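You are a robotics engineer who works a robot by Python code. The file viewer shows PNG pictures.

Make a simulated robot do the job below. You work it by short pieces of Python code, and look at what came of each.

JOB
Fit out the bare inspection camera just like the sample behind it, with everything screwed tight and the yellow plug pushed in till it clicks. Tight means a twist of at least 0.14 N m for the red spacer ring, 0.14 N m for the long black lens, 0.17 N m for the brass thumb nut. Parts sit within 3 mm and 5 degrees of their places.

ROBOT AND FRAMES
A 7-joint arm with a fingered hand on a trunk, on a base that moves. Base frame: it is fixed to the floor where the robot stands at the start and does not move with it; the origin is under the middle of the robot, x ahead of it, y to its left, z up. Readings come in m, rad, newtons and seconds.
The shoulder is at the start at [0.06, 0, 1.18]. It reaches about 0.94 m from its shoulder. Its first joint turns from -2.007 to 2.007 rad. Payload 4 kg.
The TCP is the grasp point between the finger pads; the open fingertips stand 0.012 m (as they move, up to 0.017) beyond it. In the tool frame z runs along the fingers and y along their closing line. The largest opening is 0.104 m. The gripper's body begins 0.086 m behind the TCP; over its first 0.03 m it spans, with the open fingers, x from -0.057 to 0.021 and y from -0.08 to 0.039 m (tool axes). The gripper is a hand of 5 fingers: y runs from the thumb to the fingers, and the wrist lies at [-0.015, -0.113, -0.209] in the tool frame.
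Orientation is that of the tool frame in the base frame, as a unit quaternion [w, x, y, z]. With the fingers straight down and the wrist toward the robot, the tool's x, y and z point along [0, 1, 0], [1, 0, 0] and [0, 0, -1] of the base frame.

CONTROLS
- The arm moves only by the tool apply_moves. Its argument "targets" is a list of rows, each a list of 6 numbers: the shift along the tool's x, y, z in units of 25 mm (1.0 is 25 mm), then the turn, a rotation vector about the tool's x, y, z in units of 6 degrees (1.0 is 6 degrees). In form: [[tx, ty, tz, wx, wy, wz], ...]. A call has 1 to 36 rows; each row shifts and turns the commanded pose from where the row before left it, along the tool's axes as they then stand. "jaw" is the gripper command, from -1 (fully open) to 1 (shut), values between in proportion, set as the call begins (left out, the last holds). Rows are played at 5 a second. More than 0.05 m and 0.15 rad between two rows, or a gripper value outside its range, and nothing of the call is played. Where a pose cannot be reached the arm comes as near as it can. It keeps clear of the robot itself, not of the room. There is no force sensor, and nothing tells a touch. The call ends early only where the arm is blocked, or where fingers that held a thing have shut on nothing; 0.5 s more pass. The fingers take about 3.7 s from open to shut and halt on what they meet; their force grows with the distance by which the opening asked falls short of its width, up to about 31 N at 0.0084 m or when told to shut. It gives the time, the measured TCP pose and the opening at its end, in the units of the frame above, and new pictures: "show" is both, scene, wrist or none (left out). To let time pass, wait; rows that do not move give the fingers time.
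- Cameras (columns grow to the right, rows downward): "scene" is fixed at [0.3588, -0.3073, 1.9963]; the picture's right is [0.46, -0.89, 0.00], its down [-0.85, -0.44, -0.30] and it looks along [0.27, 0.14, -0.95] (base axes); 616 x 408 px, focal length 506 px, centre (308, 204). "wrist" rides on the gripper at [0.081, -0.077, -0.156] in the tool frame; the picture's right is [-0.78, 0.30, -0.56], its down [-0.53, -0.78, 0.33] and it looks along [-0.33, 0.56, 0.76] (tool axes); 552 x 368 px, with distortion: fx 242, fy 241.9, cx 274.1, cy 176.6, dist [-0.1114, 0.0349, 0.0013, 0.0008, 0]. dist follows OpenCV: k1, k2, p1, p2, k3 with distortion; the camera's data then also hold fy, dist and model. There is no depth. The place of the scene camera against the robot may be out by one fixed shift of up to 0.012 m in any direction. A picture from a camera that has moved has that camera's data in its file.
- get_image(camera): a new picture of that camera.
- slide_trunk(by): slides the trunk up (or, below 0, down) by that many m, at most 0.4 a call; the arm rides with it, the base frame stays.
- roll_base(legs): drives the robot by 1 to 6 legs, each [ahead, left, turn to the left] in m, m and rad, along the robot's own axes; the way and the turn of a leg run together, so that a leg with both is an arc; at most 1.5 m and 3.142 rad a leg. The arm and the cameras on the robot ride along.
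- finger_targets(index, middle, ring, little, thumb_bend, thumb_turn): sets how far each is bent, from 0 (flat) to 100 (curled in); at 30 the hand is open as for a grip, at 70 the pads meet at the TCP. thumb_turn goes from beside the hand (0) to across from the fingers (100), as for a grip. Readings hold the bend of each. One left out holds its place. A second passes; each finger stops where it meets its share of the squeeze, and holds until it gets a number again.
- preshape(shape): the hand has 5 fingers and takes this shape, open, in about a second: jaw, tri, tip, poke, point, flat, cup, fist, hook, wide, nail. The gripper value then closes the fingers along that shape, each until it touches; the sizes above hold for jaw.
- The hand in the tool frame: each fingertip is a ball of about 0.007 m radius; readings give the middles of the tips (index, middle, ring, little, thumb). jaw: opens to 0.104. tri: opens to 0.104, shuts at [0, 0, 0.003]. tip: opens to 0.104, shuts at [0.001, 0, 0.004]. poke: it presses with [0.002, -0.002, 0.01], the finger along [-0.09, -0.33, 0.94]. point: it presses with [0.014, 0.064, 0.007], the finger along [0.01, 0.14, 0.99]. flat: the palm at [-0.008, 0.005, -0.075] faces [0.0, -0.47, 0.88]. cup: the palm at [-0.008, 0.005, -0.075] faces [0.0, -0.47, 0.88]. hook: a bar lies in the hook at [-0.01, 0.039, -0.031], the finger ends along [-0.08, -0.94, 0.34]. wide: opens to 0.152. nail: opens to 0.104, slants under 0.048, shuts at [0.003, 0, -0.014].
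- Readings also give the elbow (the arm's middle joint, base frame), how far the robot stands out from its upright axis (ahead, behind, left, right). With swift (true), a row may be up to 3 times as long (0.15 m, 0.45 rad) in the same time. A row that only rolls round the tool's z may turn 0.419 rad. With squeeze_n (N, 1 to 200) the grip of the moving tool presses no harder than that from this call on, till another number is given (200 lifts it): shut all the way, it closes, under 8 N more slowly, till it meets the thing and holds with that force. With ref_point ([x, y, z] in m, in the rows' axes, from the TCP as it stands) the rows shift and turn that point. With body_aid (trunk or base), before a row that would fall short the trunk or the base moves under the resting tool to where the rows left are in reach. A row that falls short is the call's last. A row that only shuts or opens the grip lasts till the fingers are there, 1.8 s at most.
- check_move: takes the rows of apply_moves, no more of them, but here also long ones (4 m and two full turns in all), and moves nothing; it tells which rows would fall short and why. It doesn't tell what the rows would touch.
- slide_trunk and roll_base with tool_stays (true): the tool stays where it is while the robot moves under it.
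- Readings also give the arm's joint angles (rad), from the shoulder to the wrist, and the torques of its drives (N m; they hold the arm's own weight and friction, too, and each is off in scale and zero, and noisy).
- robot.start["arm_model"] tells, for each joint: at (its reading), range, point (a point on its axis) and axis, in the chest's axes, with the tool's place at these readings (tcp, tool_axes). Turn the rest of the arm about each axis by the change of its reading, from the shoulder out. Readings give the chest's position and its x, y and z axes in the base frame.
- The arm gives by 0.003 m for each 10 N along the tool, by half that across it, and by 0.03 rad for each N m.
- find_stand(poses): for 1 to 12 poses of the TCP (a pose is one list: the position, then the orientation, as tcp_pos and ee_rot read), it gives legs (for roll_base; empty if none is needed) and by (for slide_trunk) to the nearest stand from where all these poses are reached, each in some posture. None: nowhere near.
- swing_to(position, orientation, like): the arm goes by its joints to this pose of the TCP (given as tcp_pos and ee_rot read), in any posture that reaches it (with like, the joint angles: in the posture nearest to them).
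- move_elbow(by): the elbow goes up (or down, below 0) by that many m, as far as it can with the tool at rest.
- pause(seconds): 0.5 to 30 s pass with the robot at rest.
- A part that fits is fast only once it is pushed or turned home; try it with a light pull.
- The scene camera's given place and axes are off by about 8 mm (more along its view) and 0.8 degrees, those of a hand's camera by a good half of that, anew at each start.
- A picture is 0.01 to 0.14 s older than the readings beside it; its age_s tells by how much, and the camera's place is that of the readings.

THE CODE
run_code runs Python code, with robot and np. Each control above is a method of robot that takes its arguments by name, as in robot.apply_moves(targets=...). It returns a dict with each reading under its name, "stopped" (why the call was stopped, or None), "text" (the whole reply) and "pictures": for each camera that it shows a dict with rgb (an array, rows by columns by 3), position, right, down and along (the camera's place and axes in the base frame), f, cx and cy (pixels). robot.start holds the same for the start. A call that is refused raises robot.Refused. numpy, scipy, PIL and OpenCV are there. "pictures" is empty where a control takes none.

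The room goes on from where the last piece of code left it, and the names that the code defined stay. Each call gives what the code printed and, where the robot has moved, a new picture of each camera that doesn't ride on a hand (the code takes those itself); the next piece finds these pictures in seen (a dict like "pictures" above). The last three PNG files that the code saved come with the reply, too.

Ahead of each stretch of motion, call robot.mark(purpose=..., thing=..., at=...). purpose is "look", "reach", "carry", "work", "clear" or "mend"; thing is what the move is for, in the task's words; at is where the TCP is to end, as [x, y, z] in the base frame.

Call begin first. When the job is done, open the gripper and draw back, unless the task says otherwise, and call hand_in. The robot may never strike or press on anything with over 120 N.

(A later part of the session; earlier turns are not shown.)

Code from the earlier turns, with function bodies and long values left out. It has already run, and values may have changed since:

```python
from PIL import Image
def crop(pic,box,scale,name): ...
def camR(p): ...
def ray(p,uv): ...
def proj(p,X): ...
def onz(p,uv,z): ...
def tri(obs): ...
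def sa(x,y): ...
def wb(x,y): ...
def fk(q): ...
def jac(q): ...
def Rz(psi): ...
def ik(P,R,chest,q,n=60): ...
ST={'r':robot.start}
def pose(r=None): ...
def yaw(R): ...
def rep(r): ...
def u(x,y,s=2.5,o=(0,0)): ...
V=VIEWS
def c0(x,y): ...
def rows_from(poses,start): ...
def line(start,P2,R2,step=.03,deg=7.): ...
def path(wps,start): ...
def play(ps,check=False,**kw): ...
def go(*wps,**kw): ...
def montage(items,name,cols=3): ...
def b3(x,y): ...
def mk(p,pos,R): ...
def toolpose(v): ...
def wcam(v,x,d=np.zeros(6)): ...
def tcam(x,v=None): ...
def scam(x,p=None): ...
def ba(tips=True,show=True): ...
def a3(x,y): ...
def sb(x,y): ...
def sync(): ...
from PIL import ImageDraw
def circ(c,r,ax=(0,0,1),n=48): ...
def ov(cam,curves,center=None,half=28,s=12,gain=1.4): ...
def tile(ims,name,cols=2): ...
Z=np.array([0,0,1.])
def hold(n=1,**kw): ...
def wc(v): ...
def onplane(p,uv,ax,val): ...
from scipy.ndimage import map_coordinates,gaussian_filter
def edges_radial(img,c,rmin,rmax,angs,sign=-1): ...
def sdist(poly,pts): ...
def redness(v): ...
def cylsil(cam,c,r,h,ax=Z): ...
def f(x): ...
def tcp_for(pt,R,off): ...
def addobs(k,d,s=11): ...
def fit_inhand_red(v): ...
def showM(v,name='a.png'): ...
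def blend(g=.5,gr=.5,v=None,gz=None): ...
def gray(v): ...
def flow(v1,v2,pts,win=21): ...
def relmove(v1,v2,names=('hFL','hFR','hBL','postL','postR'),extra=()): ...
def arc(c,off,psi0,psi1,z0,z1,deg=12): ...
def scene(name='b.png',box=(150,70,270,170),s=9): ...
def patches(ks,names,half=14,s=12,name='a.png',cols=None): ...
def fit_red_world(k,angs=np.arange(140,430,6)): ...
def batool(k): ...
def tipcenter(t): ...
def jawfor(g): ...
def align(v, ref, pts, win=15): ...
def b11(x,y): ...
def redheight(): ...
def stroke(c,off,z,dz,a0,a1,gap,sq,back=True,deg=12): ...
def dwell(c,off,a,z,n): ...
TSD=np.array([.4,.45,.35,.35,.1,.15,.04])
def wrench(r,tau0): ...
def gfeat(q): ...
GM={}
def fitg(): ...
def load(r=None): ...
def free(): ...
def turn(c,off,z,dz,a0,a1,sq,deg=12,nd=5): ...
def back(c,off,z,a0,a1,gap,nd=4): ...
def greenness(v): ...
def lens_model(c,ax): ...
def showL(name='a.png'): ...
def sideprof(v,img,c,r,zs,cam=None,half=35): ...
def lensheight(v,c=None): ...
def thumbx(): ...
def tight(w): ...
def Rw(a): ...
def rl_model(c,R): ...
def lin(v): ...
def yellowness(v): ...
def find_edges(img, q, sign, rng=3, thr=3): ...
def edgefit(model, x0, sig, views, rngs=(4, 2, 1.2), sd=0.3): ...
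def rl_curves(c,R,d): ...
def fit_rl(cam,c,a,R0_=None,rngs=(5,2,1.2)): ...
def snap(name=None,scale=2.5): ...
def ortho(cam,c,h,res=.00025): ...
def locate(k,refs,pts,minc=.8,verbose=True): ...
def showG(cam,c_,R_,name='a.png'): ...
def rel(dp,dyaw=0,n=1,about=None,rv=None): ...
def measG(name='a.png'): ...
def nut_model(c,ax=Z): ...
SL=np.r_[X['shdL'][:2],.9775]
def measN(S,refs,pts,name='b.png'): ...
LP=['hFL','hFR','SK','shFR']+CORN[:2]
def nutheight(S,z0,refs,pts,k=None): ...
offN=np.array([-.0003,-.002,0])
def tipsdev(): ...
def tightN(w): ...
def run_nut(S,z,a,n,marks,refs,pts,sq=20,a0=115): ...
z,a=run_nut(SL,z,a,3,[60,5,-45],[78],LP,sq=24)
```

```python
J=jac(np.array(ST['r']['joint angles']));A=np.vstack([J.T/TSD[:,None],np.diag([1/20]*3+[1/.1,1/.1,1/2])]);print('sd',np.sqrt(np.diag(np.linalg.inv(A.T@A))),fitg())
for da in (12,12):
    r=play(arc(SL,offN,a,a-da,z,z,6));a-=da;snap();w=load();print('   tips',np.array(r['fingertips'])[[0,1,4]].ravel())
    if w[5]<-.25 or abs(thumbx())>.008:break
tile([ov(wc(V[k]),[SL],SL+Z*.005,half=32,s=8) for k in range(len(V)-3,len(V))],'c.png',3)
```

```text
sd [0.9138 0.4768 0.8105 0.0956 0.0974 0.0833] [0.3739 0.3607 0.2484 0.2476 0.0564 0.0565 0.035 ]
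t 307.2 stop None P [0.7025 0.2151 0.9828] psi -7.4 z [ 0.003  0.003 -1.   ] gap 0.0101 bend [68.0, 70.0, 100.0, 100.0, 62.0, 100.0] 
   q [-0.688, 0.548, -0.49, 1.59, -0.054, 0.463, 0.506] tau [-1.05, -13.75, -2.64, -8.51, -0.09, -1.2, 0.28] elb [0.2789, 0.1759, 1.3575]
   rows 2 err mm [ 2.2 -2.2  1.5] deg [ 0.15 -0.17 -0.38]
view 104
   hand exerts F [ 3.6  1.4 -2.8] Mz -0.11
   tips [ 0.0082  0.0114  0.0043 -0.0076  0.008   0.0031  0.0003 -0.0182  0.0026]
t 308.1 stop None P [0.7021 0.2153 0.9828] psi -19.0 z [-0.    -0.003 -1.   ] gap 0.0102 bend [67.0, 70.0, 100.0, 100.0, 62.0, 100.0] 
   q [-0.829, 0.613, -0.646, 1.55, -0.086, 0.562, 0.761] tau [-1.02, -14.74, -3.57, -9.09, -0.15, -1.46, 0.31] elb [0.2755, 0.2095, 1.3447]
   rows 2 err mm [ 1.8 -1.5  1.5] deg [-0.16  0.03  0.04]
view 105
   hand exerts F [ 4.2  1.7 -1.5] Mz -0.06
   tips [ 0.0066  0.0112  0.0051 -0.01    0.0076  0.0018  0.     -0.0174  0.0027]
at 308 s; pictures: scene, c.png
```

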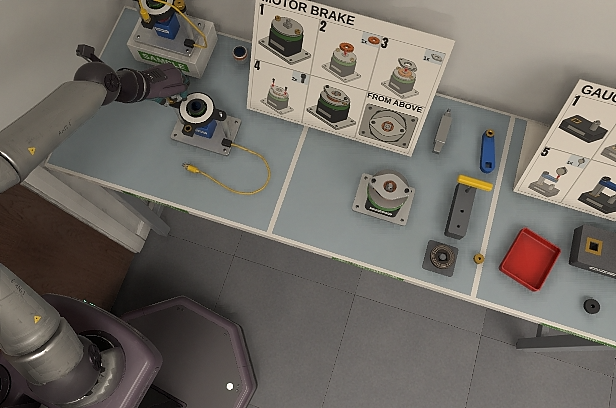

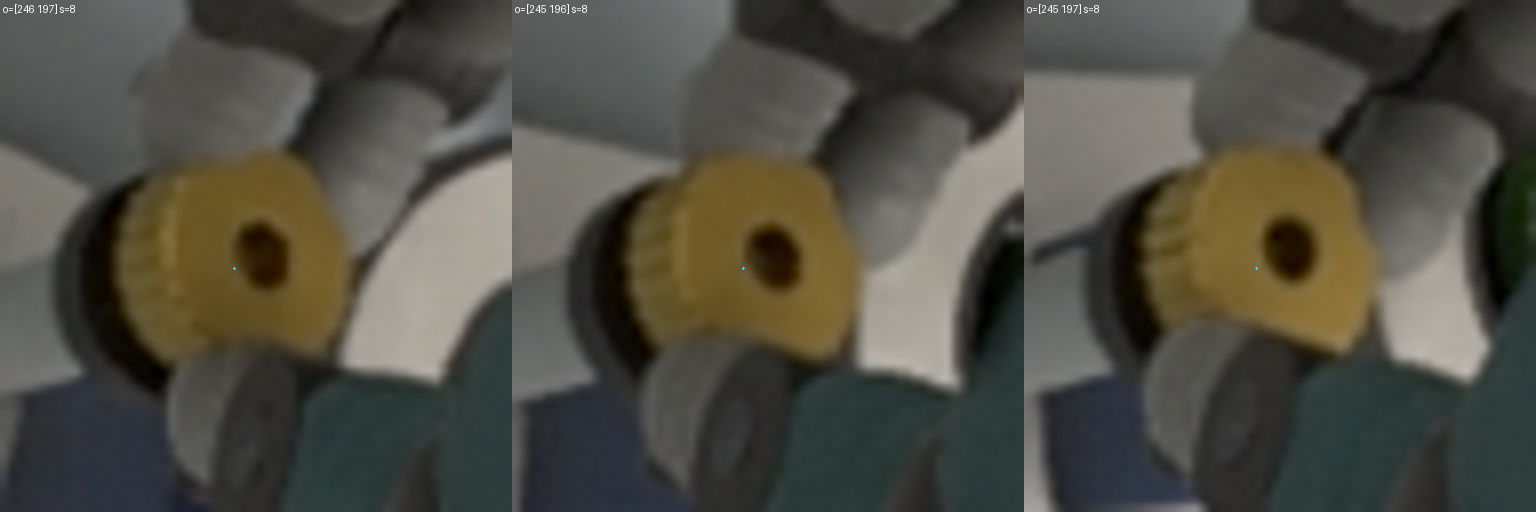

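```python
def knurl(v,S,ztop,N=None):
    cam=wc(v);d=S-cam['position'];lat=np.cross(Z,d);lat/=np.linalg.norm(lat)
    x,*_=edgefit(lambda x,j:[(circ(np.r_[S[:2],x[0]]+lat*x[1],x[2],Z,32),lin,1,5)],[ztop,0,.0032],[.003,.002,.0002],[cam],(3,1.5,1))
    c=np.r_[S[:2],x[0]]+lat*x[1];a0=np.arctan2(-d[1],-d[0]);an=a0+np.radians(np.arange(-50,26,1.));img=lin(v);pr=0
    for dz in np.arange(.0025,.0081,.001):
        q=proj(cam,np.c_[c[0]+.011*np.cos(an),c[1]+.011*np.sin(an),np.full(len(an),c[2]-dz)]);pr=pr+map_coordinates(img,[q[:,1],q[:,0]],order=3)
    pr=(pr-gaussian_filter(pr,7))*np.hanning(len(pr))
    if N is None:
        Ns=np.arange(14,50);return Ns[np.argmax([abs((pr*np.exp(-1j*n*an)).sum()) for n in Ns])]
    f=(pr*np.exp(-1j*N*an)).sum();return round(float(np.degrees(-np.angle(f))/N%(360/N)),1),round(float(abs(f)))
print([knurl(V[k],SL,.984) for k in range(89,106)])
r=play(arc(SL,offN,a,-45,z,z,9));a=-45;snap();w=load();print('   tips',np.array(r['fingertips'])[[0,1,4]].ravel())
if not tightN(w): z,a=run_nut(SL,z,a,1,[75,35,-5,-45],[78],LP,sq=24)
```

```text
[np.int64(24), np.int64(22), np.int64(24), np.int64(24), np.int64(20), np.int64(23), np.int64(24), np.int64(17), np.int64(23), np.int64(23), np.int64(20), np.int64(23), np.int64(24), np.int64(28), np.int64(23), np.int64(23), np.int64(21)]
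t 309.3 stop None P [0.7002 0.2159 0.9811] psi -45.0 z [ 0.004 -0.    -1.   ] gap 0.0102 bend [67.0, 70.0, 100.0, 100.0, 62.0, 100.0] 
   q [-0.969, 0.78, -0.853, 1.398, -0.031, 0.869, 1.173] tau [0.16, -15.64, -5.49, -8.45, -0.6, -1.27, 0.32] elb [0.2783, 0.2639, 1.307]
   rows 3 err mm [ 0.3 -0.1 -0.2] deg [-0.02 -0.26  0.03]
view 106
   hand exerts F [ 5.2  0.4 -1.7] Mz -0.06
   tips [ 0.0066  0.0112  0.0051 -0.0104  0.0082  0.003  -0.0006 -0.0173  0.0033]
t 313.5 stop None P [0.6987 0.2197 0.9813] psi 115.0 z [ 0.002  0.    -1.   ] gap 0.0287 bend [59.0, 59.0, 95.0, 96.0, 59.0, 100.0] 
   q [0.176, 1.011, 0.689, 0.864, 0.066, 1.508, -1.745] tau [-0.87, -20.46, 2.38, -7.09, 0.84, 0.19, 0.2] elb [0.4297, 0.0088, 1.2452]
   rows 15 err mm [1.5 0.8 0.1] deg [ 0.02 -0.11 -0.04]
view 107
located [0.6983 0.2195 0.9808] psi 115.02 [ 0.      0.0007 -1.    ] corr [-0.2  0.4 -0.9 -0.1  1.4 -0.3]
   nut top 0.9832 lat 0.0 r 3.2 28
t 316.6 stop None P [0.6998 0.218  0.9814] psi 75.1 z [-0.004 -0.003 -1.   ] gap 0.0113 bend [66.0, 70.0, 100.0, 100.0, 63.0, 100.0] 
   q [0.276, 0.773, 0.609, 1.271, 0.218, 0.942, -1.285] tau [-1.62, -18.38, 3.62, -6.81, 1.29, -0.12, 0.2] elb [0.3749, -0.0077, 1.3093]
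   rows 9 err mm [ 1.3 -1.2  0.3] deg [-0.2   0.26  0.07]
   tips [ 0.0091  0.0136  0.0038 -0.0102  0.0083  0.0022 -0.0014 -0.015   0.0029]
view 108
   hand exerts F [-0.9  2.2  0.4] Mz -0.01
t 317.8 stop None P [0.6993 0.2168 0.9817] psi 35.1 z [-0.003 -0.001 -1.   ] gap 0.0105 bend [66.0, 69.0, 100.0, 100.0, 63.0, 100.0] 
   q [0.063, 0.548, 0.316, 1.55, 0.225, 0.487, -0.62] tau [-1.94, -16.11, 1.83, -8.67, 0.6, -1.21, 0.28] elb [0.3237, 0.0494, 1.3585]
   rows 4 err mm [-0.5 -1.8  0.7] deg [-0.05  0.15  0.08]
view 109
   hand exerts F [ 2.1  2.9 -0.4] Mz -0.11
   tips [ 0.0082  0.012   0.0028 -0.0084  0.0086  0.0033 -0.0014 -0.015   0.0029]
t 319.1 stop None P [0.699  0.215  0.9793] psi -4.6 z [-0.006 -0.005 -1.   ] gap 0.0103 bend [67.0, 68.0, 100.0, 100.0, 63.0, 100.0] 
   q [-0.644, 0.536, -0.435, 1.593, -0.063, 0.457, 0.459] tau [-1.35, -15.32, -1.81, -9.31, 0.11, -1.37, 0.37] elb [0.2782, 0.1668, 1.3619]
   rows 4 err mm [-1.3 -2.3 -1.6] deg [-0.31  0.34  0.38]
view 110
   hand exerts F [ 2.4  2.3 -0.3] Mz -0.15
   tips [ 0.0104  0.0108  0.0027 -0.0087  0.0099  0.0032 -0.0054 -0.0149  0.0021]
at -5 0.9808988401327672
at 319 s; pictures: scene, c.png
```

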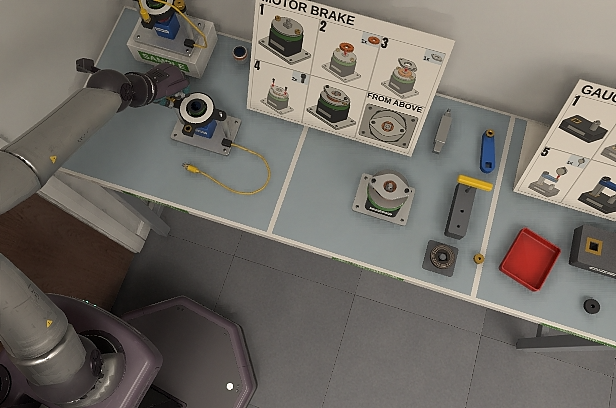

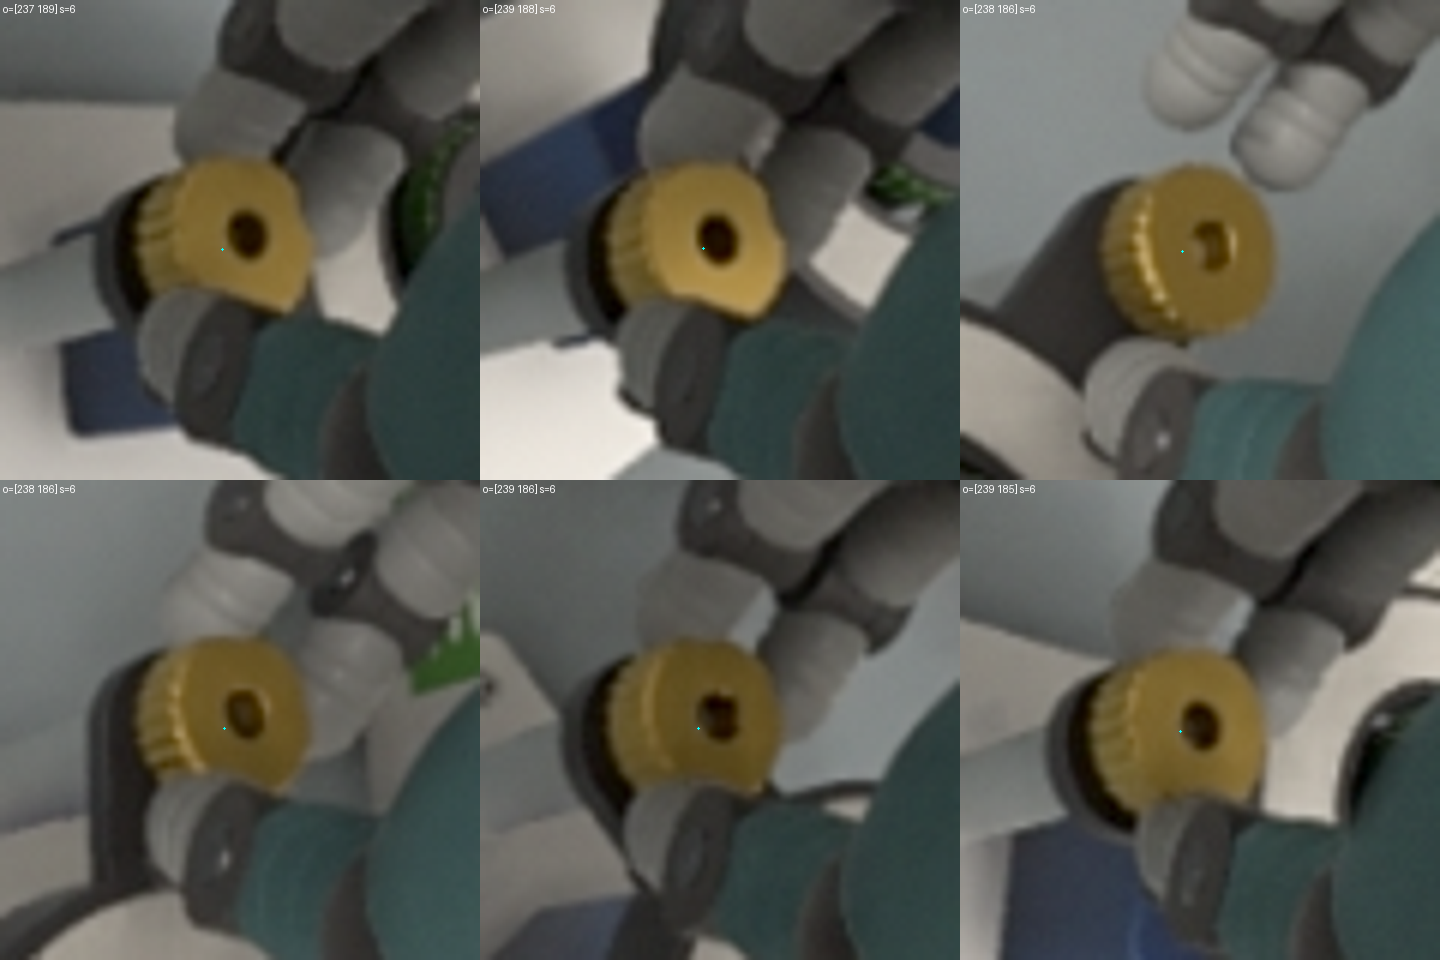

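```python
for k in range(98,len(V)): print(k,round(yaw(V[k]['R'])),knurl(V[k],SL,.9832,24))
for da in (5,5,5):
    r=play(arc(SL,offN,a,a-da,z,z,5));a-=da;snap();w=load();print('   tips',np.array(r['fingertips'])[[0,1,4]].ravel(),'knurl',knurl(V[-1],SL,.983,24))
    if w[5]<-.3 or abs(thumbx())>.009:break
tile([ov(wc(V[k]),[SL],SL+Z*.005,half=32,s=8) for k in range(len(V)-3,len(V))],'c.png',3)
```

```text
98 115 (11.4, 631)
99 35 (1.2, 106)
100 -45 (13.8, 597)
101 115 (6.7, 567)
102 60 (7.2, 52)
103 5 (10.4, 394)
104 -7 (14.6, 381)
105 -19 (12.9, 623)
106 -45 (4.8, 444)
107 115 (12.6, 384)
108 75 (5.4, 599)
109 35 (4.0, 25)
110 -5 (2.5, 584)
t 319.9 stop None P [0.6987 0.2156 0.9808] psi -9.8 z [-0.003 -0.003 -1.   ] gap 0.0103 bend [67.0, 69.0, 100.0, 100.0, 63.0, 100.0] 
   q [-0.714, 0.555, -0.513, 1.587, -0.084, 0.487, 0.578] tau [-0.51, -15.63, -2.46, -10.1, 0.23, -1.78, 0.36] elb [0.2801, 0.1781, 1.357]
   rows 1 err mm [-1.6 -1.6 -0.1] deg [-0.15  0.18  0.18]
view 111
   hand exerts F [ 4.5  2.3 -0.1] Mz -0.07
   tips [ 0.0104  0.0122  0.0029 -0.0079  0.0101  0.0021 -0.0042 -0.0152  0.0017] knurl (10.6, 540)
t 320.5 stop None P [0.6998 0.2126 0.9809] psi -14.8 z [-0.01  -0.003 -1.   ] gap 0.0099 bend [66.0, 71.0, 100.0, 100.0, 63.0, 100.0] 
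   q [-0.766, 0.581, -0.574, 1.566, -0.094, 0.536, 0.679] tau [-2.62, -15.69, -1.95, -11.03, 0.37, -2.26, 0.57] elb [0.2757, 0.1927, 1.3526]
   rows 1 err mm [-0.5 -4.4  0. ] deg [-0.17  0.59  0.21]
view 112
   hand exerts F [ 5.8  5.3 -0.1] Mz -0.19
   tips [ 0.0103  0.0116  0.0036 -0.0086  0.0061  0.002  -0.0014 -0.0148  0.0033] knurl (9.3, 470)
t 321.1 stop None P [0.6985 0.212  0.981 ] psi -19.8 z [-0.005 -0.006 -1.   ] gap 0.0098 bend [66.0, 71.0, 100.0, 100.0, 63.0, 100.0] 
   q [-0.845, 0.616, -0.672, 1.553, -0.073, 0.574, 0.763] tau [-2.79, -15.94, -1.91, -11.11, 0.44, -2.31, 0.58] elb [0.2714, 0.2105, 1.3434]
   rows 1 err mm [-1.8 -4.8  0.1] deg [-0.36  0.31  0.21]
view 113
   hand exerts F [5.7 6.  0.1] Mz -0.16
   tips [ 0.0103  0.0116  0.0036 -0.0084  0.0063  0.0023 -0.0016 -0.0148  0.0015] knurl (9.5, 622)
at 321 s; pictures: scene, c.png
```

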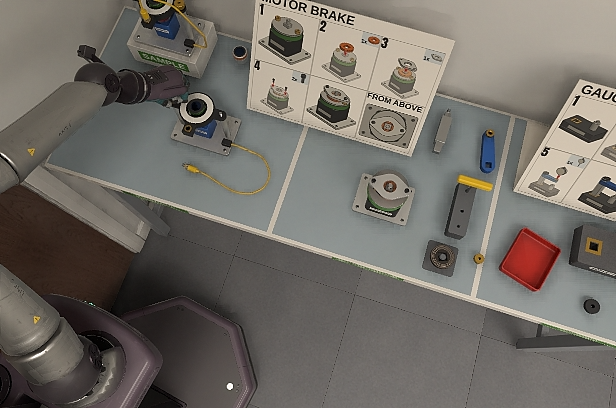

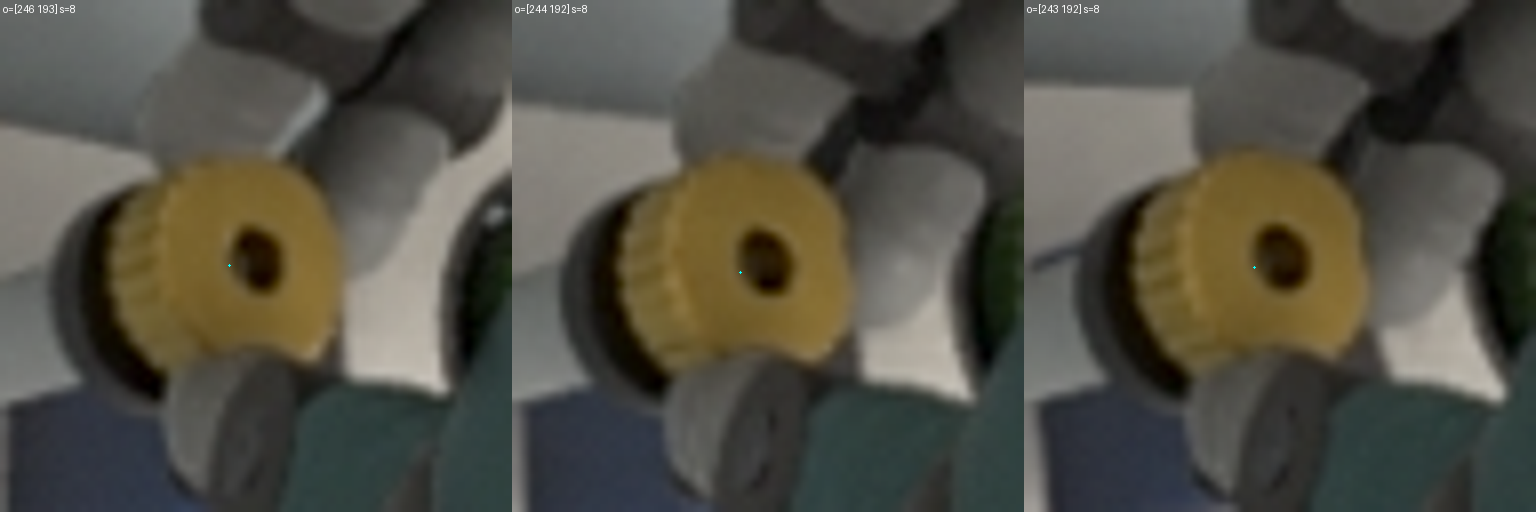

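```python
def twist(S,n=4,rs=None):
    rs=rs or [ST['r']]+[robot.pause(seconds=.5) for _ in range(n-1)]
    ST['r']=rs[-1];x=GM['x'];out=[];taus=[]
    for r in rs:
        q=np.array(r['joint angles']);Pf,Rf,pts,axs=fk(q);P,R=pose(r);c=Pf+np.r_[S[:2]-P[:2],-.0035]
        J=np.vstack([np.cross(axs,c-pts).T,axs.T]);dt=np.array(r['joint torques'])-(gfeat(q)@x[:6]*(1+x[6:13])+x[13:]);taus.append(dt)
        sd=np.array([.5,.5,.35,.35,.07,.07,.035]);A=np.vstack([J.T/sd[:,None],np.diag([1/20]*3+[1/.04,1/.04,1/2])])
        out.append(np.linalg.lstsq(A,np.r_[dt/sd,np.zeros(6)],rcond=None)[0])
    out=np.array(out);print('   twist about stud',(-out[:,5]).round(2),'mean %.3f'%-out[:,5].mean(),'F',out[:,:3].mean(0).round(1),'dtau567',np.mean(taus,0)[4:].round(2));return -out[:,5].mean()
twist(SL,5);print(ST['r']['fingertips'])
```

```text
twist about stud [0.11 0.1  0.11 0.11 0.05] mean 0.097 F [6.7 6.5 0.2] dtau567 [ 0.82 -1.96  0.47]
[[0.0095, 0.0136, 0.0042], [-0.0091, 0.0027, 0.0015], [-0.0257, -0.0041, -0.0652], [-0.0373, -0.0067, -0.0707], [0.0019, -0.0142, 0.0021]]
at 323 s; pictures: scene
```

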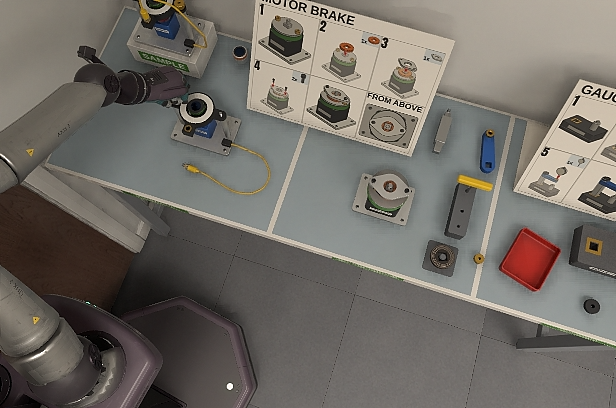

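```python
offM=np.array([-.0035,-.002,0]);z=.9815
r=play(dwell(SL,offM,a,z,5),jaw=jawfor(.028),squeeze_n=200);snap();free();print(np.array(r['fingertips'])[[0,1,4]].ravel(),'knurl',knurl(V[-1],SL,.983,24));twist(SL,1)
r=rep(robot.finger_targets(index=50,thumb_turn=96));snap();print(np.array(r['fingertips'])[[0,1,4]].ravel())
def nut_in_tool(v,ztop):
    cam=wc(v);P,R=v['TP']
    x,*_=edgefit(lambda x,j:[(circ(np.r_[x[:2],ztop],x[2],Z,32),lin,1,5)],[*CUR['S'][:2],.0032],[.003,.003,.0002],[cam],(3,1.5,1))
    o=R.T@(np.r_[x[:2],ztop]-P);print('   nut in tool mm',(o*1e3).round(1));return o
CUR={'S':SL}
nut_in_tool(V[-1],.9829)
tile([ov(wc(V[k]),[SL],SL+Z*.005,half=50,s=6) for k in range(len(V)-2,len(V))],'c.png',3)
```

```text
t 325.1 stop None P [0.702  0.2185 0.9831] psi -20.0 z [-0.001 -0.006 -1.   ] gap 0.0289 bend [59.0, 59.0, 95.0, 96.0, 58.0, 100.0] 
   q [-0.852, 0.625, -0.674, 1.534, -0.072, 0.585, 0.771] tau [-0.75, -14.87, -3.64, -7.96, -0.29, -0.57, 0.19] elb [0.2769, 0.2104, 1.3429]
   rows 5 err mm [ 0.6 -1.3  1.6] deg [-0.32  0.06  0.05]
view 114
[ 0.0096  0.0207  0.0038 -0.0086  0.0209  0.0031 -0.0001 -0.022   0.003 ] knurl (8.0, 745)
   twist about stud [0.05] mean 0.053 F [-0.1  0.2 -0.4] dtau567 [0.02 0.07 0.04]
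t 325.9 stop None P [0.7021 0.2188 0.9828] psi -20.0 z [-0.001 -0.006 -1.   ] gap 0.0399 bend [50.0, 59.0, 95.0, 96.0, 58.0, 98.0] 
   q [-0.852, 0.627, -0.674, 1.534, -0.072, 0.585, 0.771] tau [-0.16, -15.59, -3.71, -7.63, -0.33, -0.62, 0.14] elb [0.2769, 0.2104, 1.3429]
view 115
[ 0.0054  0.0329  0.0042 -0.0086  0.0209  0.0031  0.0057 -0.022   0.0027]
   nut in tool mm [-2.5 -3.2 -0.2]
at 326 s; pictures: scene, c.png
```

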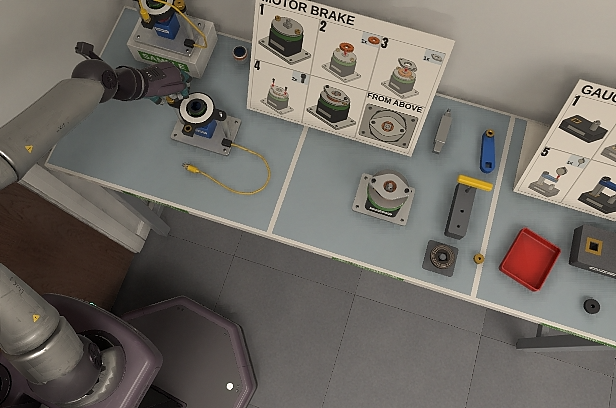

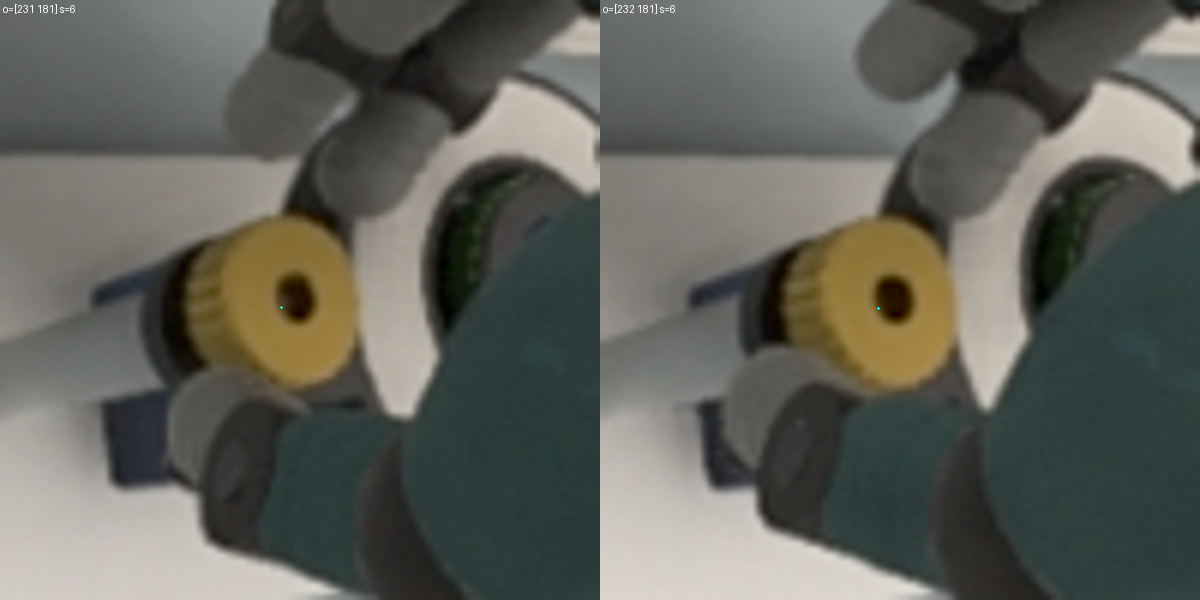

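```python
def state(n=1):
    snap();print('   tips',np.array(ST['r']['fingertips'])[[0,1,4]].ravel(),'knurl',knurl(V[-1],CUR['S'],.983,24));nut_in_tool(V[-1],.9829);return twist(CUR['S'],n)
r=rep(robot.finger_targets(middle=72,thumb_bend=68,thumb_turn=97));state()
r=play(arc(SL,offM,a,a-7,z,z,7));a-=7;state()
tile([ov(wc(V[k]),[SL],SL+Z*.005,half=50,s=6) for k in range(len(V)-2,len(V))],'c.png',3)
```

```text
t 327.3 stop None P [0.701  0.2212 0.9821] psi -19.8 z [-0.002 -0.004 -1.   ] gap 0.0331 bend [50.0, 67.0, 95.0, 96.0, 67.0, 100.0] 
   q [-0.85, 0.625, -0.67, 1.532, -0.07, 0.586, 0.771] tau [1.77, -14.44, -5.93, -7.56, -0.9, -0.75, 0.15] elb [0.2769, 0.2104, 1.3429]
view 116
   tips [ 0.0054  0.0329  0.0042 -0.0116  0.0109  0.0034  0.003  -0.0153  0.0038] knurl (8.1, 271)
   nut in tool mm [-3.7 -1.6  0.2]
   twist about stud [0.08] mean 0.084 F [ 3.4 -3.6 -1.4] dtau567 [-0.58 -0.11  0.01]
t 327.9 stop None P [0.7026 0.2216 0.9833] psi -26.6 z [-0.004 -0.    -1.   ] gap 0.0338 bend [50.0, 66.0, 95.0, 96.0, 66.0, 100.0] 
   q [-0.897, 0.665, -0.73, 1.497, -0.07, 0.661, 0.894] tau [1.23, -15.31, -6.31, -7.2, -0.88, -0.44, 0.1] elb [0.2752, 0.227, 1.3342]
   rows 1 err mm [0.9 2.2 1.8] deg [-0.02  0.26  0.44]
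view 117
   tips [ 0.0054  0.0329  0.0042 -0.0116  0.0109  0.0034  0.0015 -0.0165  0.0042] knurl (11.6, 91)
   nut in tool mm [-4.8 -1.6  0.6]
   twist about stud [0.05] mean 0.048 F [ 1.2 -3.2 -0. ] dtau567 [-0.48  0.13 -0.04]
at 328 s; pictures: scene, c.png
```

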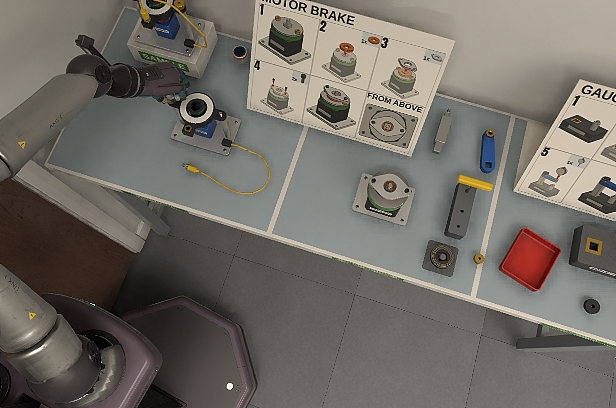

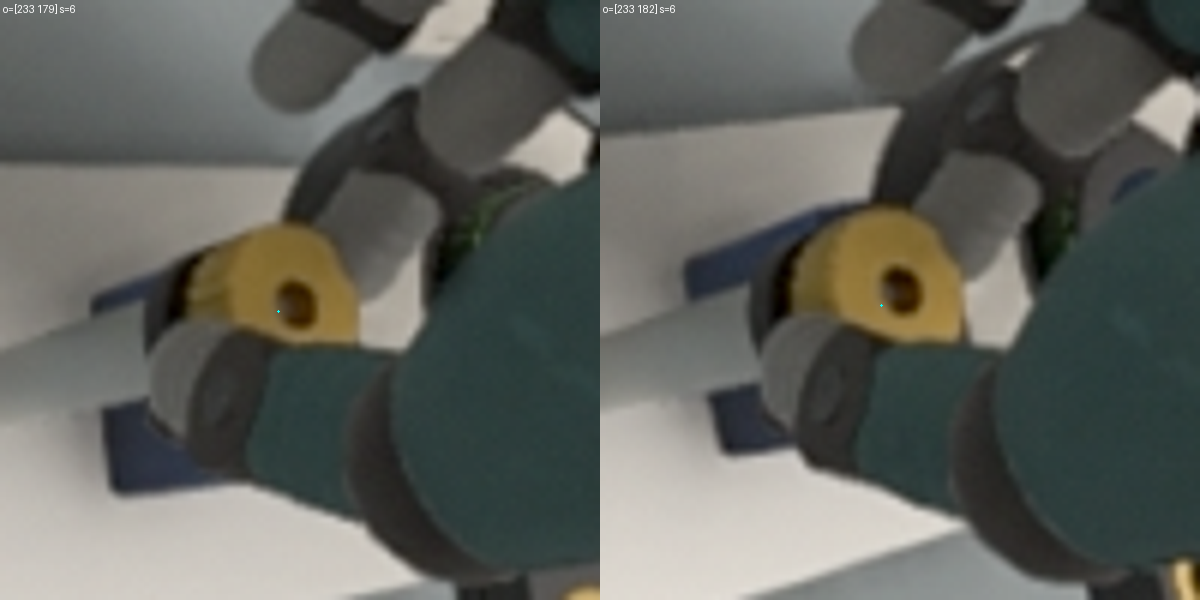

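```python
def unwrap(v,S,ztop=.983):
    cam=wc(v);d=S-cam['position'];lat=np.cross(Z,d);lat/=np.linalg.norm(lat)
    x,*_=edgefit(lambda x,j:[(circ(np.r_[S[:2],x[0]]+lat*x[1],x[2],Z,32),lin,1,5)],[ztop,0,.0032],[.003,.002,.0002],[cam],(3,1.5,1))
    c=np.r_[S[:2],x[0]]+lat*x[1];return cam,c,np.degrees(np.arctan2(-d[1],-d[0]))%360
def strips(ks,S,name='a.png'):
    U=[unwrap(V[k],S) for k in ks];lo=min(u_[2] for u_ in U)-65;hi=max(u_[2] for u_ in U)+50;an=np.radians(np.arange(lo,hi,.125));dz=np.arange(0,.0101,.0001);ims=[]
    for k,(cam,c,a0) in zip(ks,U):
        A,D=np.meshgrid(an,dz);q=proj(cam,np.c_[c[0]+.011*np.cos(A.ravel()),c[1]+.011*np.sin(A.ravel()),c[2]-D.ravel()])
        g=map_coordinates(np.log(lin(cam)+8),[q[:,1],q[:,0]],order=3).reshape(A.shape);g=g-gaussian_filter(g,(0,50))
        im=Image.fromarray(np.clip(128+g*700,0,255).astype(np.uint8)).convert('RGB');dr=ImageDraw.Draw(im);dr.text((3,3),'%d psi %.0f'%(k,yaw(V[k]['R'])),fill='red')
        for t in np.arange(np.ceil(lo/15)*15,hi,15): dr.line(((t-lo)*8,0,(t-lo)*8,8),fill='red')
        ims.append(im)
    tile(ims,name,1)
for da in (5,5):
    r=play(arc(SL,offM,a,a-da,z,z,7));a-=da;state()
strips(range(110,len(V)),SL)
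```

```text
t 328.5 stop None P [0.7025 0.2202 0.9832] psi -31.6 z [-0.004  0.003 -1.   ] gap 0.034 bend [50.0, 66.0, 95.0, 96.0, 66.0, 100.0] 
   q [-0.922, 0.695, -0.764, 1.47, -0.063, 0.719, 0.976] tau [1.54, -15.56, -6.72, -6.78, -1.16, -0.28, 0.13] elb [0.2756, 0.2377, 1.3278]
   rows 1 err mm [0.7 1.1 1.7] deg [0.14 0.21 0.41]
view 118
   tips [ 0.0054  0.0329  0.0042 -0.0116  0.0109  0.0034  0.0001 -0.0158  0.0038] knurl (9.2, 323)
   nut in tool mm [-3.7 -2.1 -0.4]
   twist about stud [0.1] mean 0.096 F [ 1.1 -4.1  0.2] dtau567 [-0.69  0.24 -0.01]
t 329.2 stop None P [0.7022 0.2208 0.9827] psi -36.5 z [-0.004  0.004 -1.   ] gap 0.034 bend [50.0, 66.0, 95.0, 96.0, 66.0, 100.0] 
   q [-0.941, 0.726, -0.796, 1.44, -0.056, 0.778, 1.054] tau [1.63, -15.29, -6.12, -7.07, -0.9, -0.42, 0.19] elb [0.2772, 0.247, 1.3199]
   rows 1 err mm [0.2 2.  1.2] deg [0.26 0.26 0.49]
view 119
   tips [ 0.0054  0.0329  0.0042 -0.0116  0.0109  0.0034  0.0001 -0.0158  0.0038] knurl (8.3, 420)
   nut in tool mm [-3.5 -1.2 -0. ]
   twist about stud [0.1] mean 0.105 F [ 1.8 -2.7 -1.1] dtau567 [-0.37  0.05  0.05]
at 329 s; pictures: scene, a.png
```

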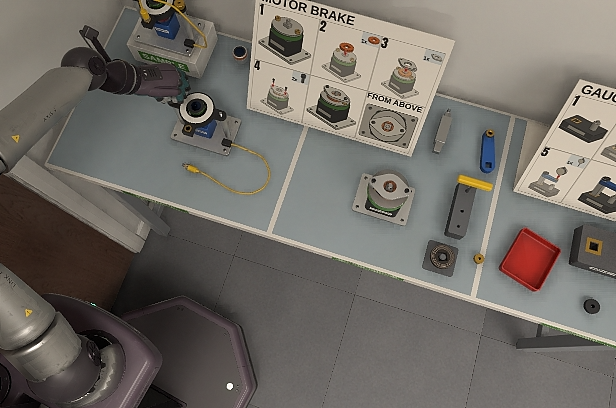

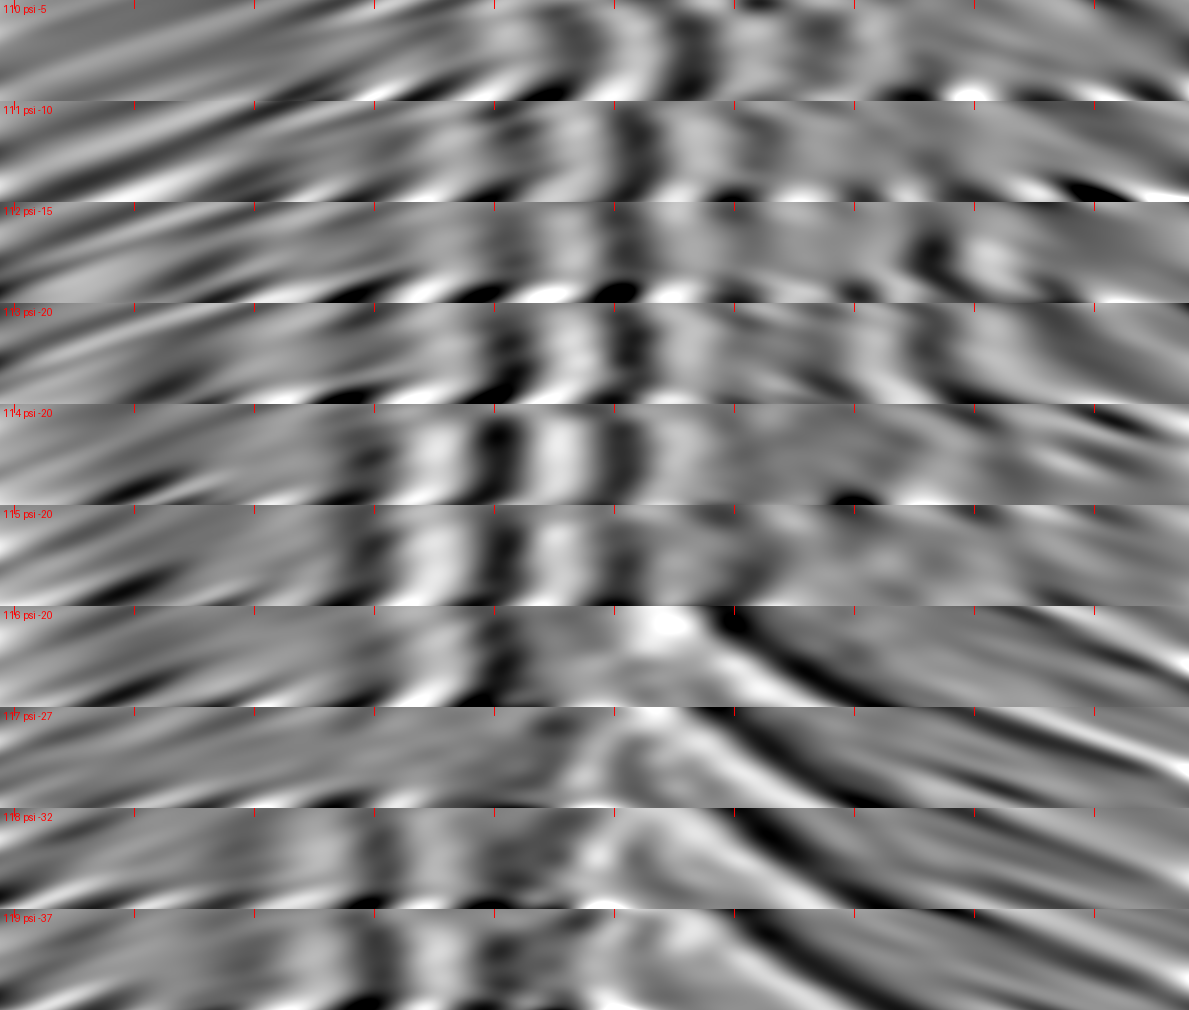

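```python
offM=np.array([-.0025,-.0015,0]);z=.9812
back(SL,offM,z,5,a,.028);a=5;o=nut_in_tool(V[-1],.9829);print(knurl(V[-1],SL,.983,24));twist(SL,1)
blend(.6,.2,V[-1])
r=play(dwell(SL,offM,a,z,7),jaw=1,squeeze_n=200);state()
for da in (8,8,8):
    r=play(arc(SL,offM,a,a-da,z,z,8));a-=da;t=state()
    if t>.27 or abs(thumbx())>.008:break
strips(range(len(V)-5,len(V)),SL)
tile([ov(wc(V[k]),[SL],SL+Z*.005,half=44,s=5) for k in range(len(V)-5,len(V))],'c.png',3)
```

```text
t 331.1 stop None P [0.7015 0.2194 0.9825] psi 5.3 z [ 0.    -0.006 -1.   ] gap 0.0283 bend [59.0, 59.0, 95.0, 96.0, 59.0, 100.0] 
   q [-0.504, 0.506, -0.286, 1.604, 0.023, 0.414, 0.187] tau [-0.1, -15.97, -1.61, -8.58, 0.03, -0.74, 0.09] elb [0.287, 0.1434, 1.3671]
   rows 7 err mm [ 1.9 -0.4  1.4] deg [-0.32 -0.01  0.27]
view 120
   nut in tool mm [-1.5 -2.3 -0.9]
(7.7, 624)
   twist about stud [-0.06] mean -0.064 F [-1.2 -0.   1.4] dtau567 [ 0.05  0.1  -0.06]
t 333.9 stop None P [0.7012 0.2205 0.9823] psi 5.3 z [ 0.001 -0.001 -1.   ] gap 0.0075 bend [70.0, 67.0, 100.0, 100.0, 62.0, 100.0] 
   q [-0.501, 0.506, -0.281, 1.606, 0.026, 0.408, 0.185] tau [1.07, -14.45, -3.78, -7.09, -0.49, -0.38, 0.05] elb [0.288, 0.1412, 1.3655]
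   rows 7 err mm [1.6 0.7 1.1] deg [-0.08 -0.08  0.27]
view 121
   tips [ 0.008   0.0075  0.0037 -0.0091  0.0107  0.0048  0.0004 -0.0171  0.0021] knurl (7.7, 291)
   nut in tool mm [-3.5 -2.6 -0.6]
   twist about stud [0.08] mean 0.083 F [-0.4 -3.7 -1.2] dtau567 [-0.47  0.45 -0.09]
t 334.6 stop None P [0.701  0.2245 0.9821] psi -2.3 z [ 0.  0. -1.] gap 0.0093 bend [70.0, 67.0, 100.0, 100.0, 62.0, 100.0] 
   q [-0.635, 0.532, -0.422, 1.592, -0.017, 0.443, 0.387] tau [3.47, -14.05, -6.43, -4.74, -1.18, 1.15, -0.13] elb [0.282, 0.1666, 1.3601]
   rows 1 err mm [1.1 4.9 0.9] deg [0.   0.   0.73]
view 122
   tips [ 0.0014  0.0079  0.0039 -0.0097  0.012   0.0041 -0.0041 -0.0178  0.0019] knurl (6.8, 349)
   nut in tool mm [-6.9 -3.2 -0.9]
   twist about stud [0.18] mean 0.175 F [-5.6 -9.3 -0.2] dtau567 [-1.06  1.95 -0.26]
t 335.4 stop None P [0.7003 0.222  0.982 ] psi -10.6 z [-0.001  0.004 -1.   ] gap 0.0077 bend [71.0, 66.0, 100.0, 100.0, 62.0, 100.0] 
   q [-0.747, 0.569, -0.55, 1.573, -0.051, 0.497, 0.578] tau [2.09, -15.9, -5.65, -5.91, -0.92, 0.25, 0.0] elb [0.2762, 0.1889, 1.3552]
   rows 1 err mm [0.1 2.6 0.8] deg [0.25 0.06 0.45]
view 123
   tips [ 0.0088  0.0046  0.0019 -0.0096  0.0116  0.0045 -0.0037 -0.0169  0.0018] knurl (6.0, 575)
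   nut in tool mm [-5.  -2.8 -1.2]
   twist about stud [0.12] mean 0.124 F [-2.9 -5.7  1.4] dtau567 [-0.71  0.99 -0.13]
t 336.2 stop None P [0.7015 0.2204 0.9824] psi -18.6 z [-0.007  0.003 -1.   ] gap 0.0079 bend [71.0, 66.0, 100.0, 100.0, 62.0, 100.0] 
   q [-0.834, 0.614, -0.649, 1.541, -0.066, 0.572, 0.745] tau [1.29, -14.84, -5.79, -6.82, -0.79, -0.26, 0.19] elb [0.2763, 0.2072, 1.3444]
   rows 1 err mm [1.  1.3 1.2] deg [0.15 0.39 0.45]
view 124
   tips [ 0.0106  0.006   0.0028 -0.0102  0.0116  0.0042 -0.0036 -0.0161  0.0019] knurl (2.0, 613)
   nut in tool mm [-3.8 -1.  -0.6]
   twist about stud [0.22] mean 0.217 F [ 0.6 -3.7 -0.5] dtau567 [-0.48  0.4   0.06]
at 336 s; pictures: scene, a.png, c.png
```

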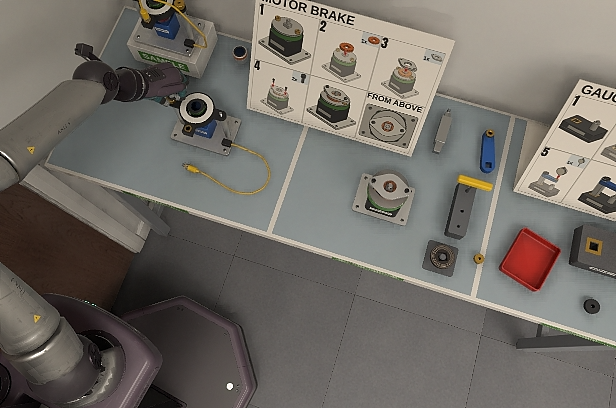

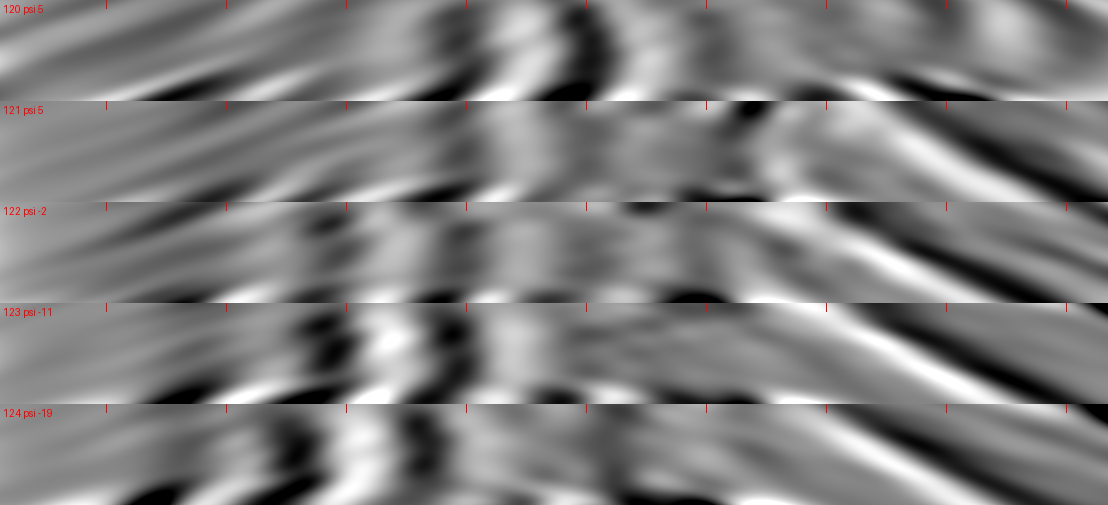

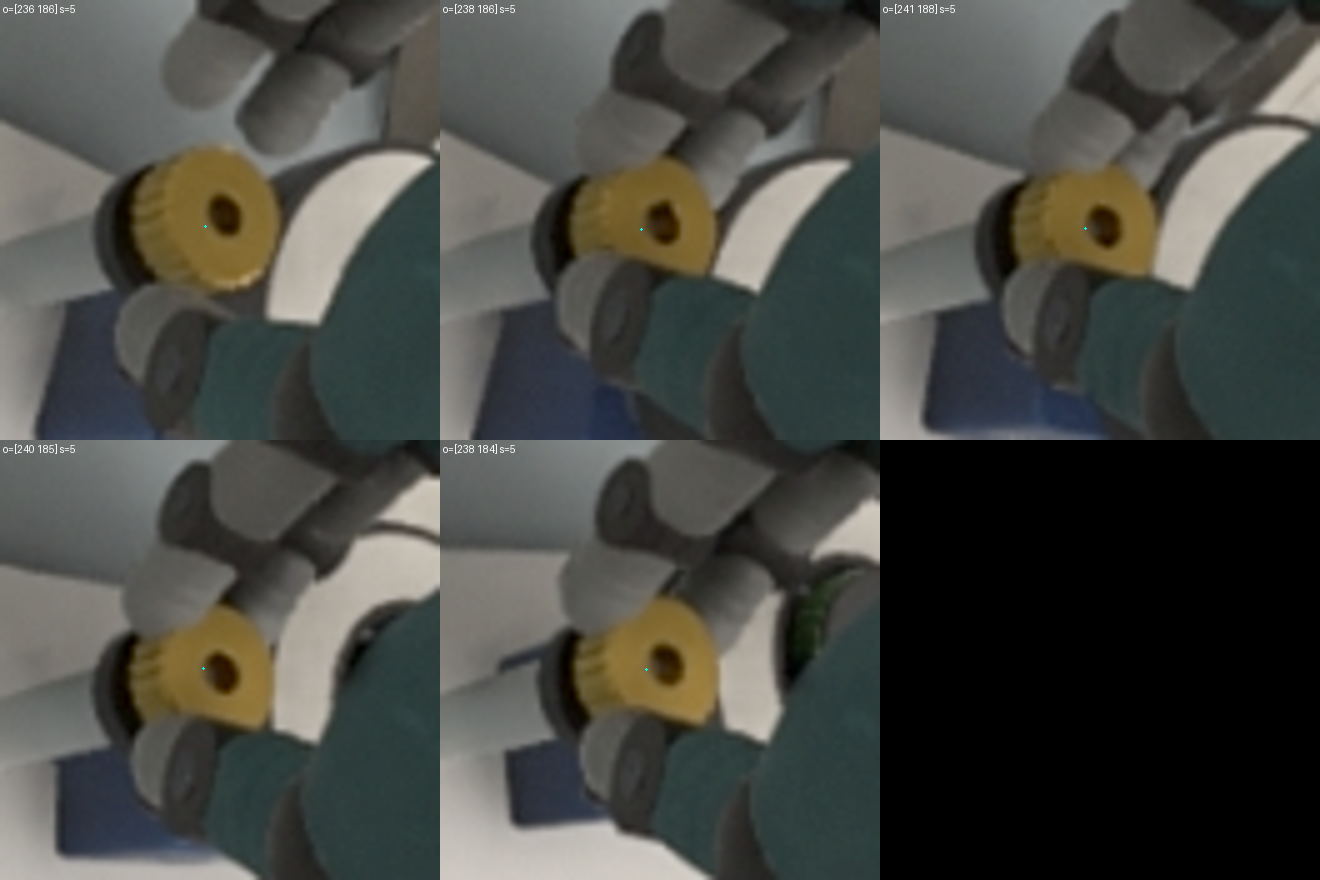

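```python
for da in (7,7,7):
    r=play(arc(SL,offM,a,a-da,z,z,8));a-=da;t=state()
    if t>.3 or abs(thumbx())>.009:break
twist(SL,3)
strips(range(len(V)-5,len(V)),SL)
tile([ov(wc(V[k]),[SL],SL+Z*.005,half=44,s=5) for k in range(len(V)-3,len(V))],'c.png',3)
```

```text
t 337.0 stop None P [0.7018 0.2202 0.9825] psi -25.6 z [ 0.002 -0.003 -1.   ] gap 0.0079 bend [71.0, 66.0, 100.0, 100.0, 62.0, 100.0] 
   q [-0.897, 0.658, -0.724, 1.513, -0.077, 0.637, 0.883] tau [1.82, -14.89, -6.31, -6.55, -0.97, 0.16, 0.2] elb [0.2705, 0.2287, 1.3357]
   rows 1 err mm [1.1 1.4 1.3] deg [-0.19 -0.12  0.42]
view 125
   tips [ 0.0106  0.006   0.0028 -0.0104  0.0117  0.0056 -0.0036 -0.0161  0.0019] knurl (14.8, 476)
   nut in tool mm [-3.6 -1.1 -0.9]
   twist about stud [0.27] mean 0.269 F [-0.6 -4.4  0.1] dtau567 [-0.59  0.74  0.06]
t 337.8 stop None P [0.7001 0.2202 0.9818] psi -32.5 z [ 0.002 -0.004 -1.   ] gap 0.0077 bend [71.0, 67.0, 100.0, 100.0, 62.0, 100.0] 
   q [-0.932, 0.703, -0.777, 1.473, -0.07, 0.717, 0.998] tau [1.64, -14.87, -6.02, -7.29, -0.75, -0.53, 0.31] elb [0.272, 0.2411, 1.3262]
   rows 1 err mm [-0.8  1.7  0.6] deg [-0.2  -0.11  0.49]
view 126
   tips [ 0.0099  0.005   0.0029 -0.0105  0.0114  0.0036 -0.0034 -0.0162  0.0025] knurl (11.2, 733)
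   nut in tool mm [-2.8 -1.6 -1.1]
   twist about stud [0.23] mean 0.226 F [ 2.7 -2.5 -1.5] dtau567 [-0.29 -0.03  0.17]
t 338.6 stop None P [0.7063 0.2176 0.9816] psi -39.6 z [ 0.006 -0.004 -1.   ] gap 0.0086 bend [71.0, 70.0, 100.0, 100.0, 67.0, 96.0] 
   q [-0.953, 0.75, -0.819, 1.424, -0.059, 0.803, 1.11] tau [-4.04, -17.42, -2.18, -4.73, 0.28, 2.04, -0.24] elb [0.2778, 0.255, 1.3146]
   rows 1 err mm [ 5.3 -0.6  0.4] deg [-0.21 -0.35  0.41]
view 127
   tips [ 0.0086  0.0061  0.003  -0.0099  0.0075  0.0026  0.0125 -0.0005 -0.003 ] knurl (7.6, 54)
   nut in tool mm [-3.9 -1.8 -1.8]
   twist about stud [0.01] mean 0.010 F [-14.4   2.8   3. ] dtau567 [ 0.82  2.46 -0.37]
   twist about stud [0.01 0.16 0.08] mean 0.083 F [-16.6   6.2   3.4] dtau567 [ 1.44  2.54 -0.33]
at 340 s; pictures: scene, a.png, c.png
```

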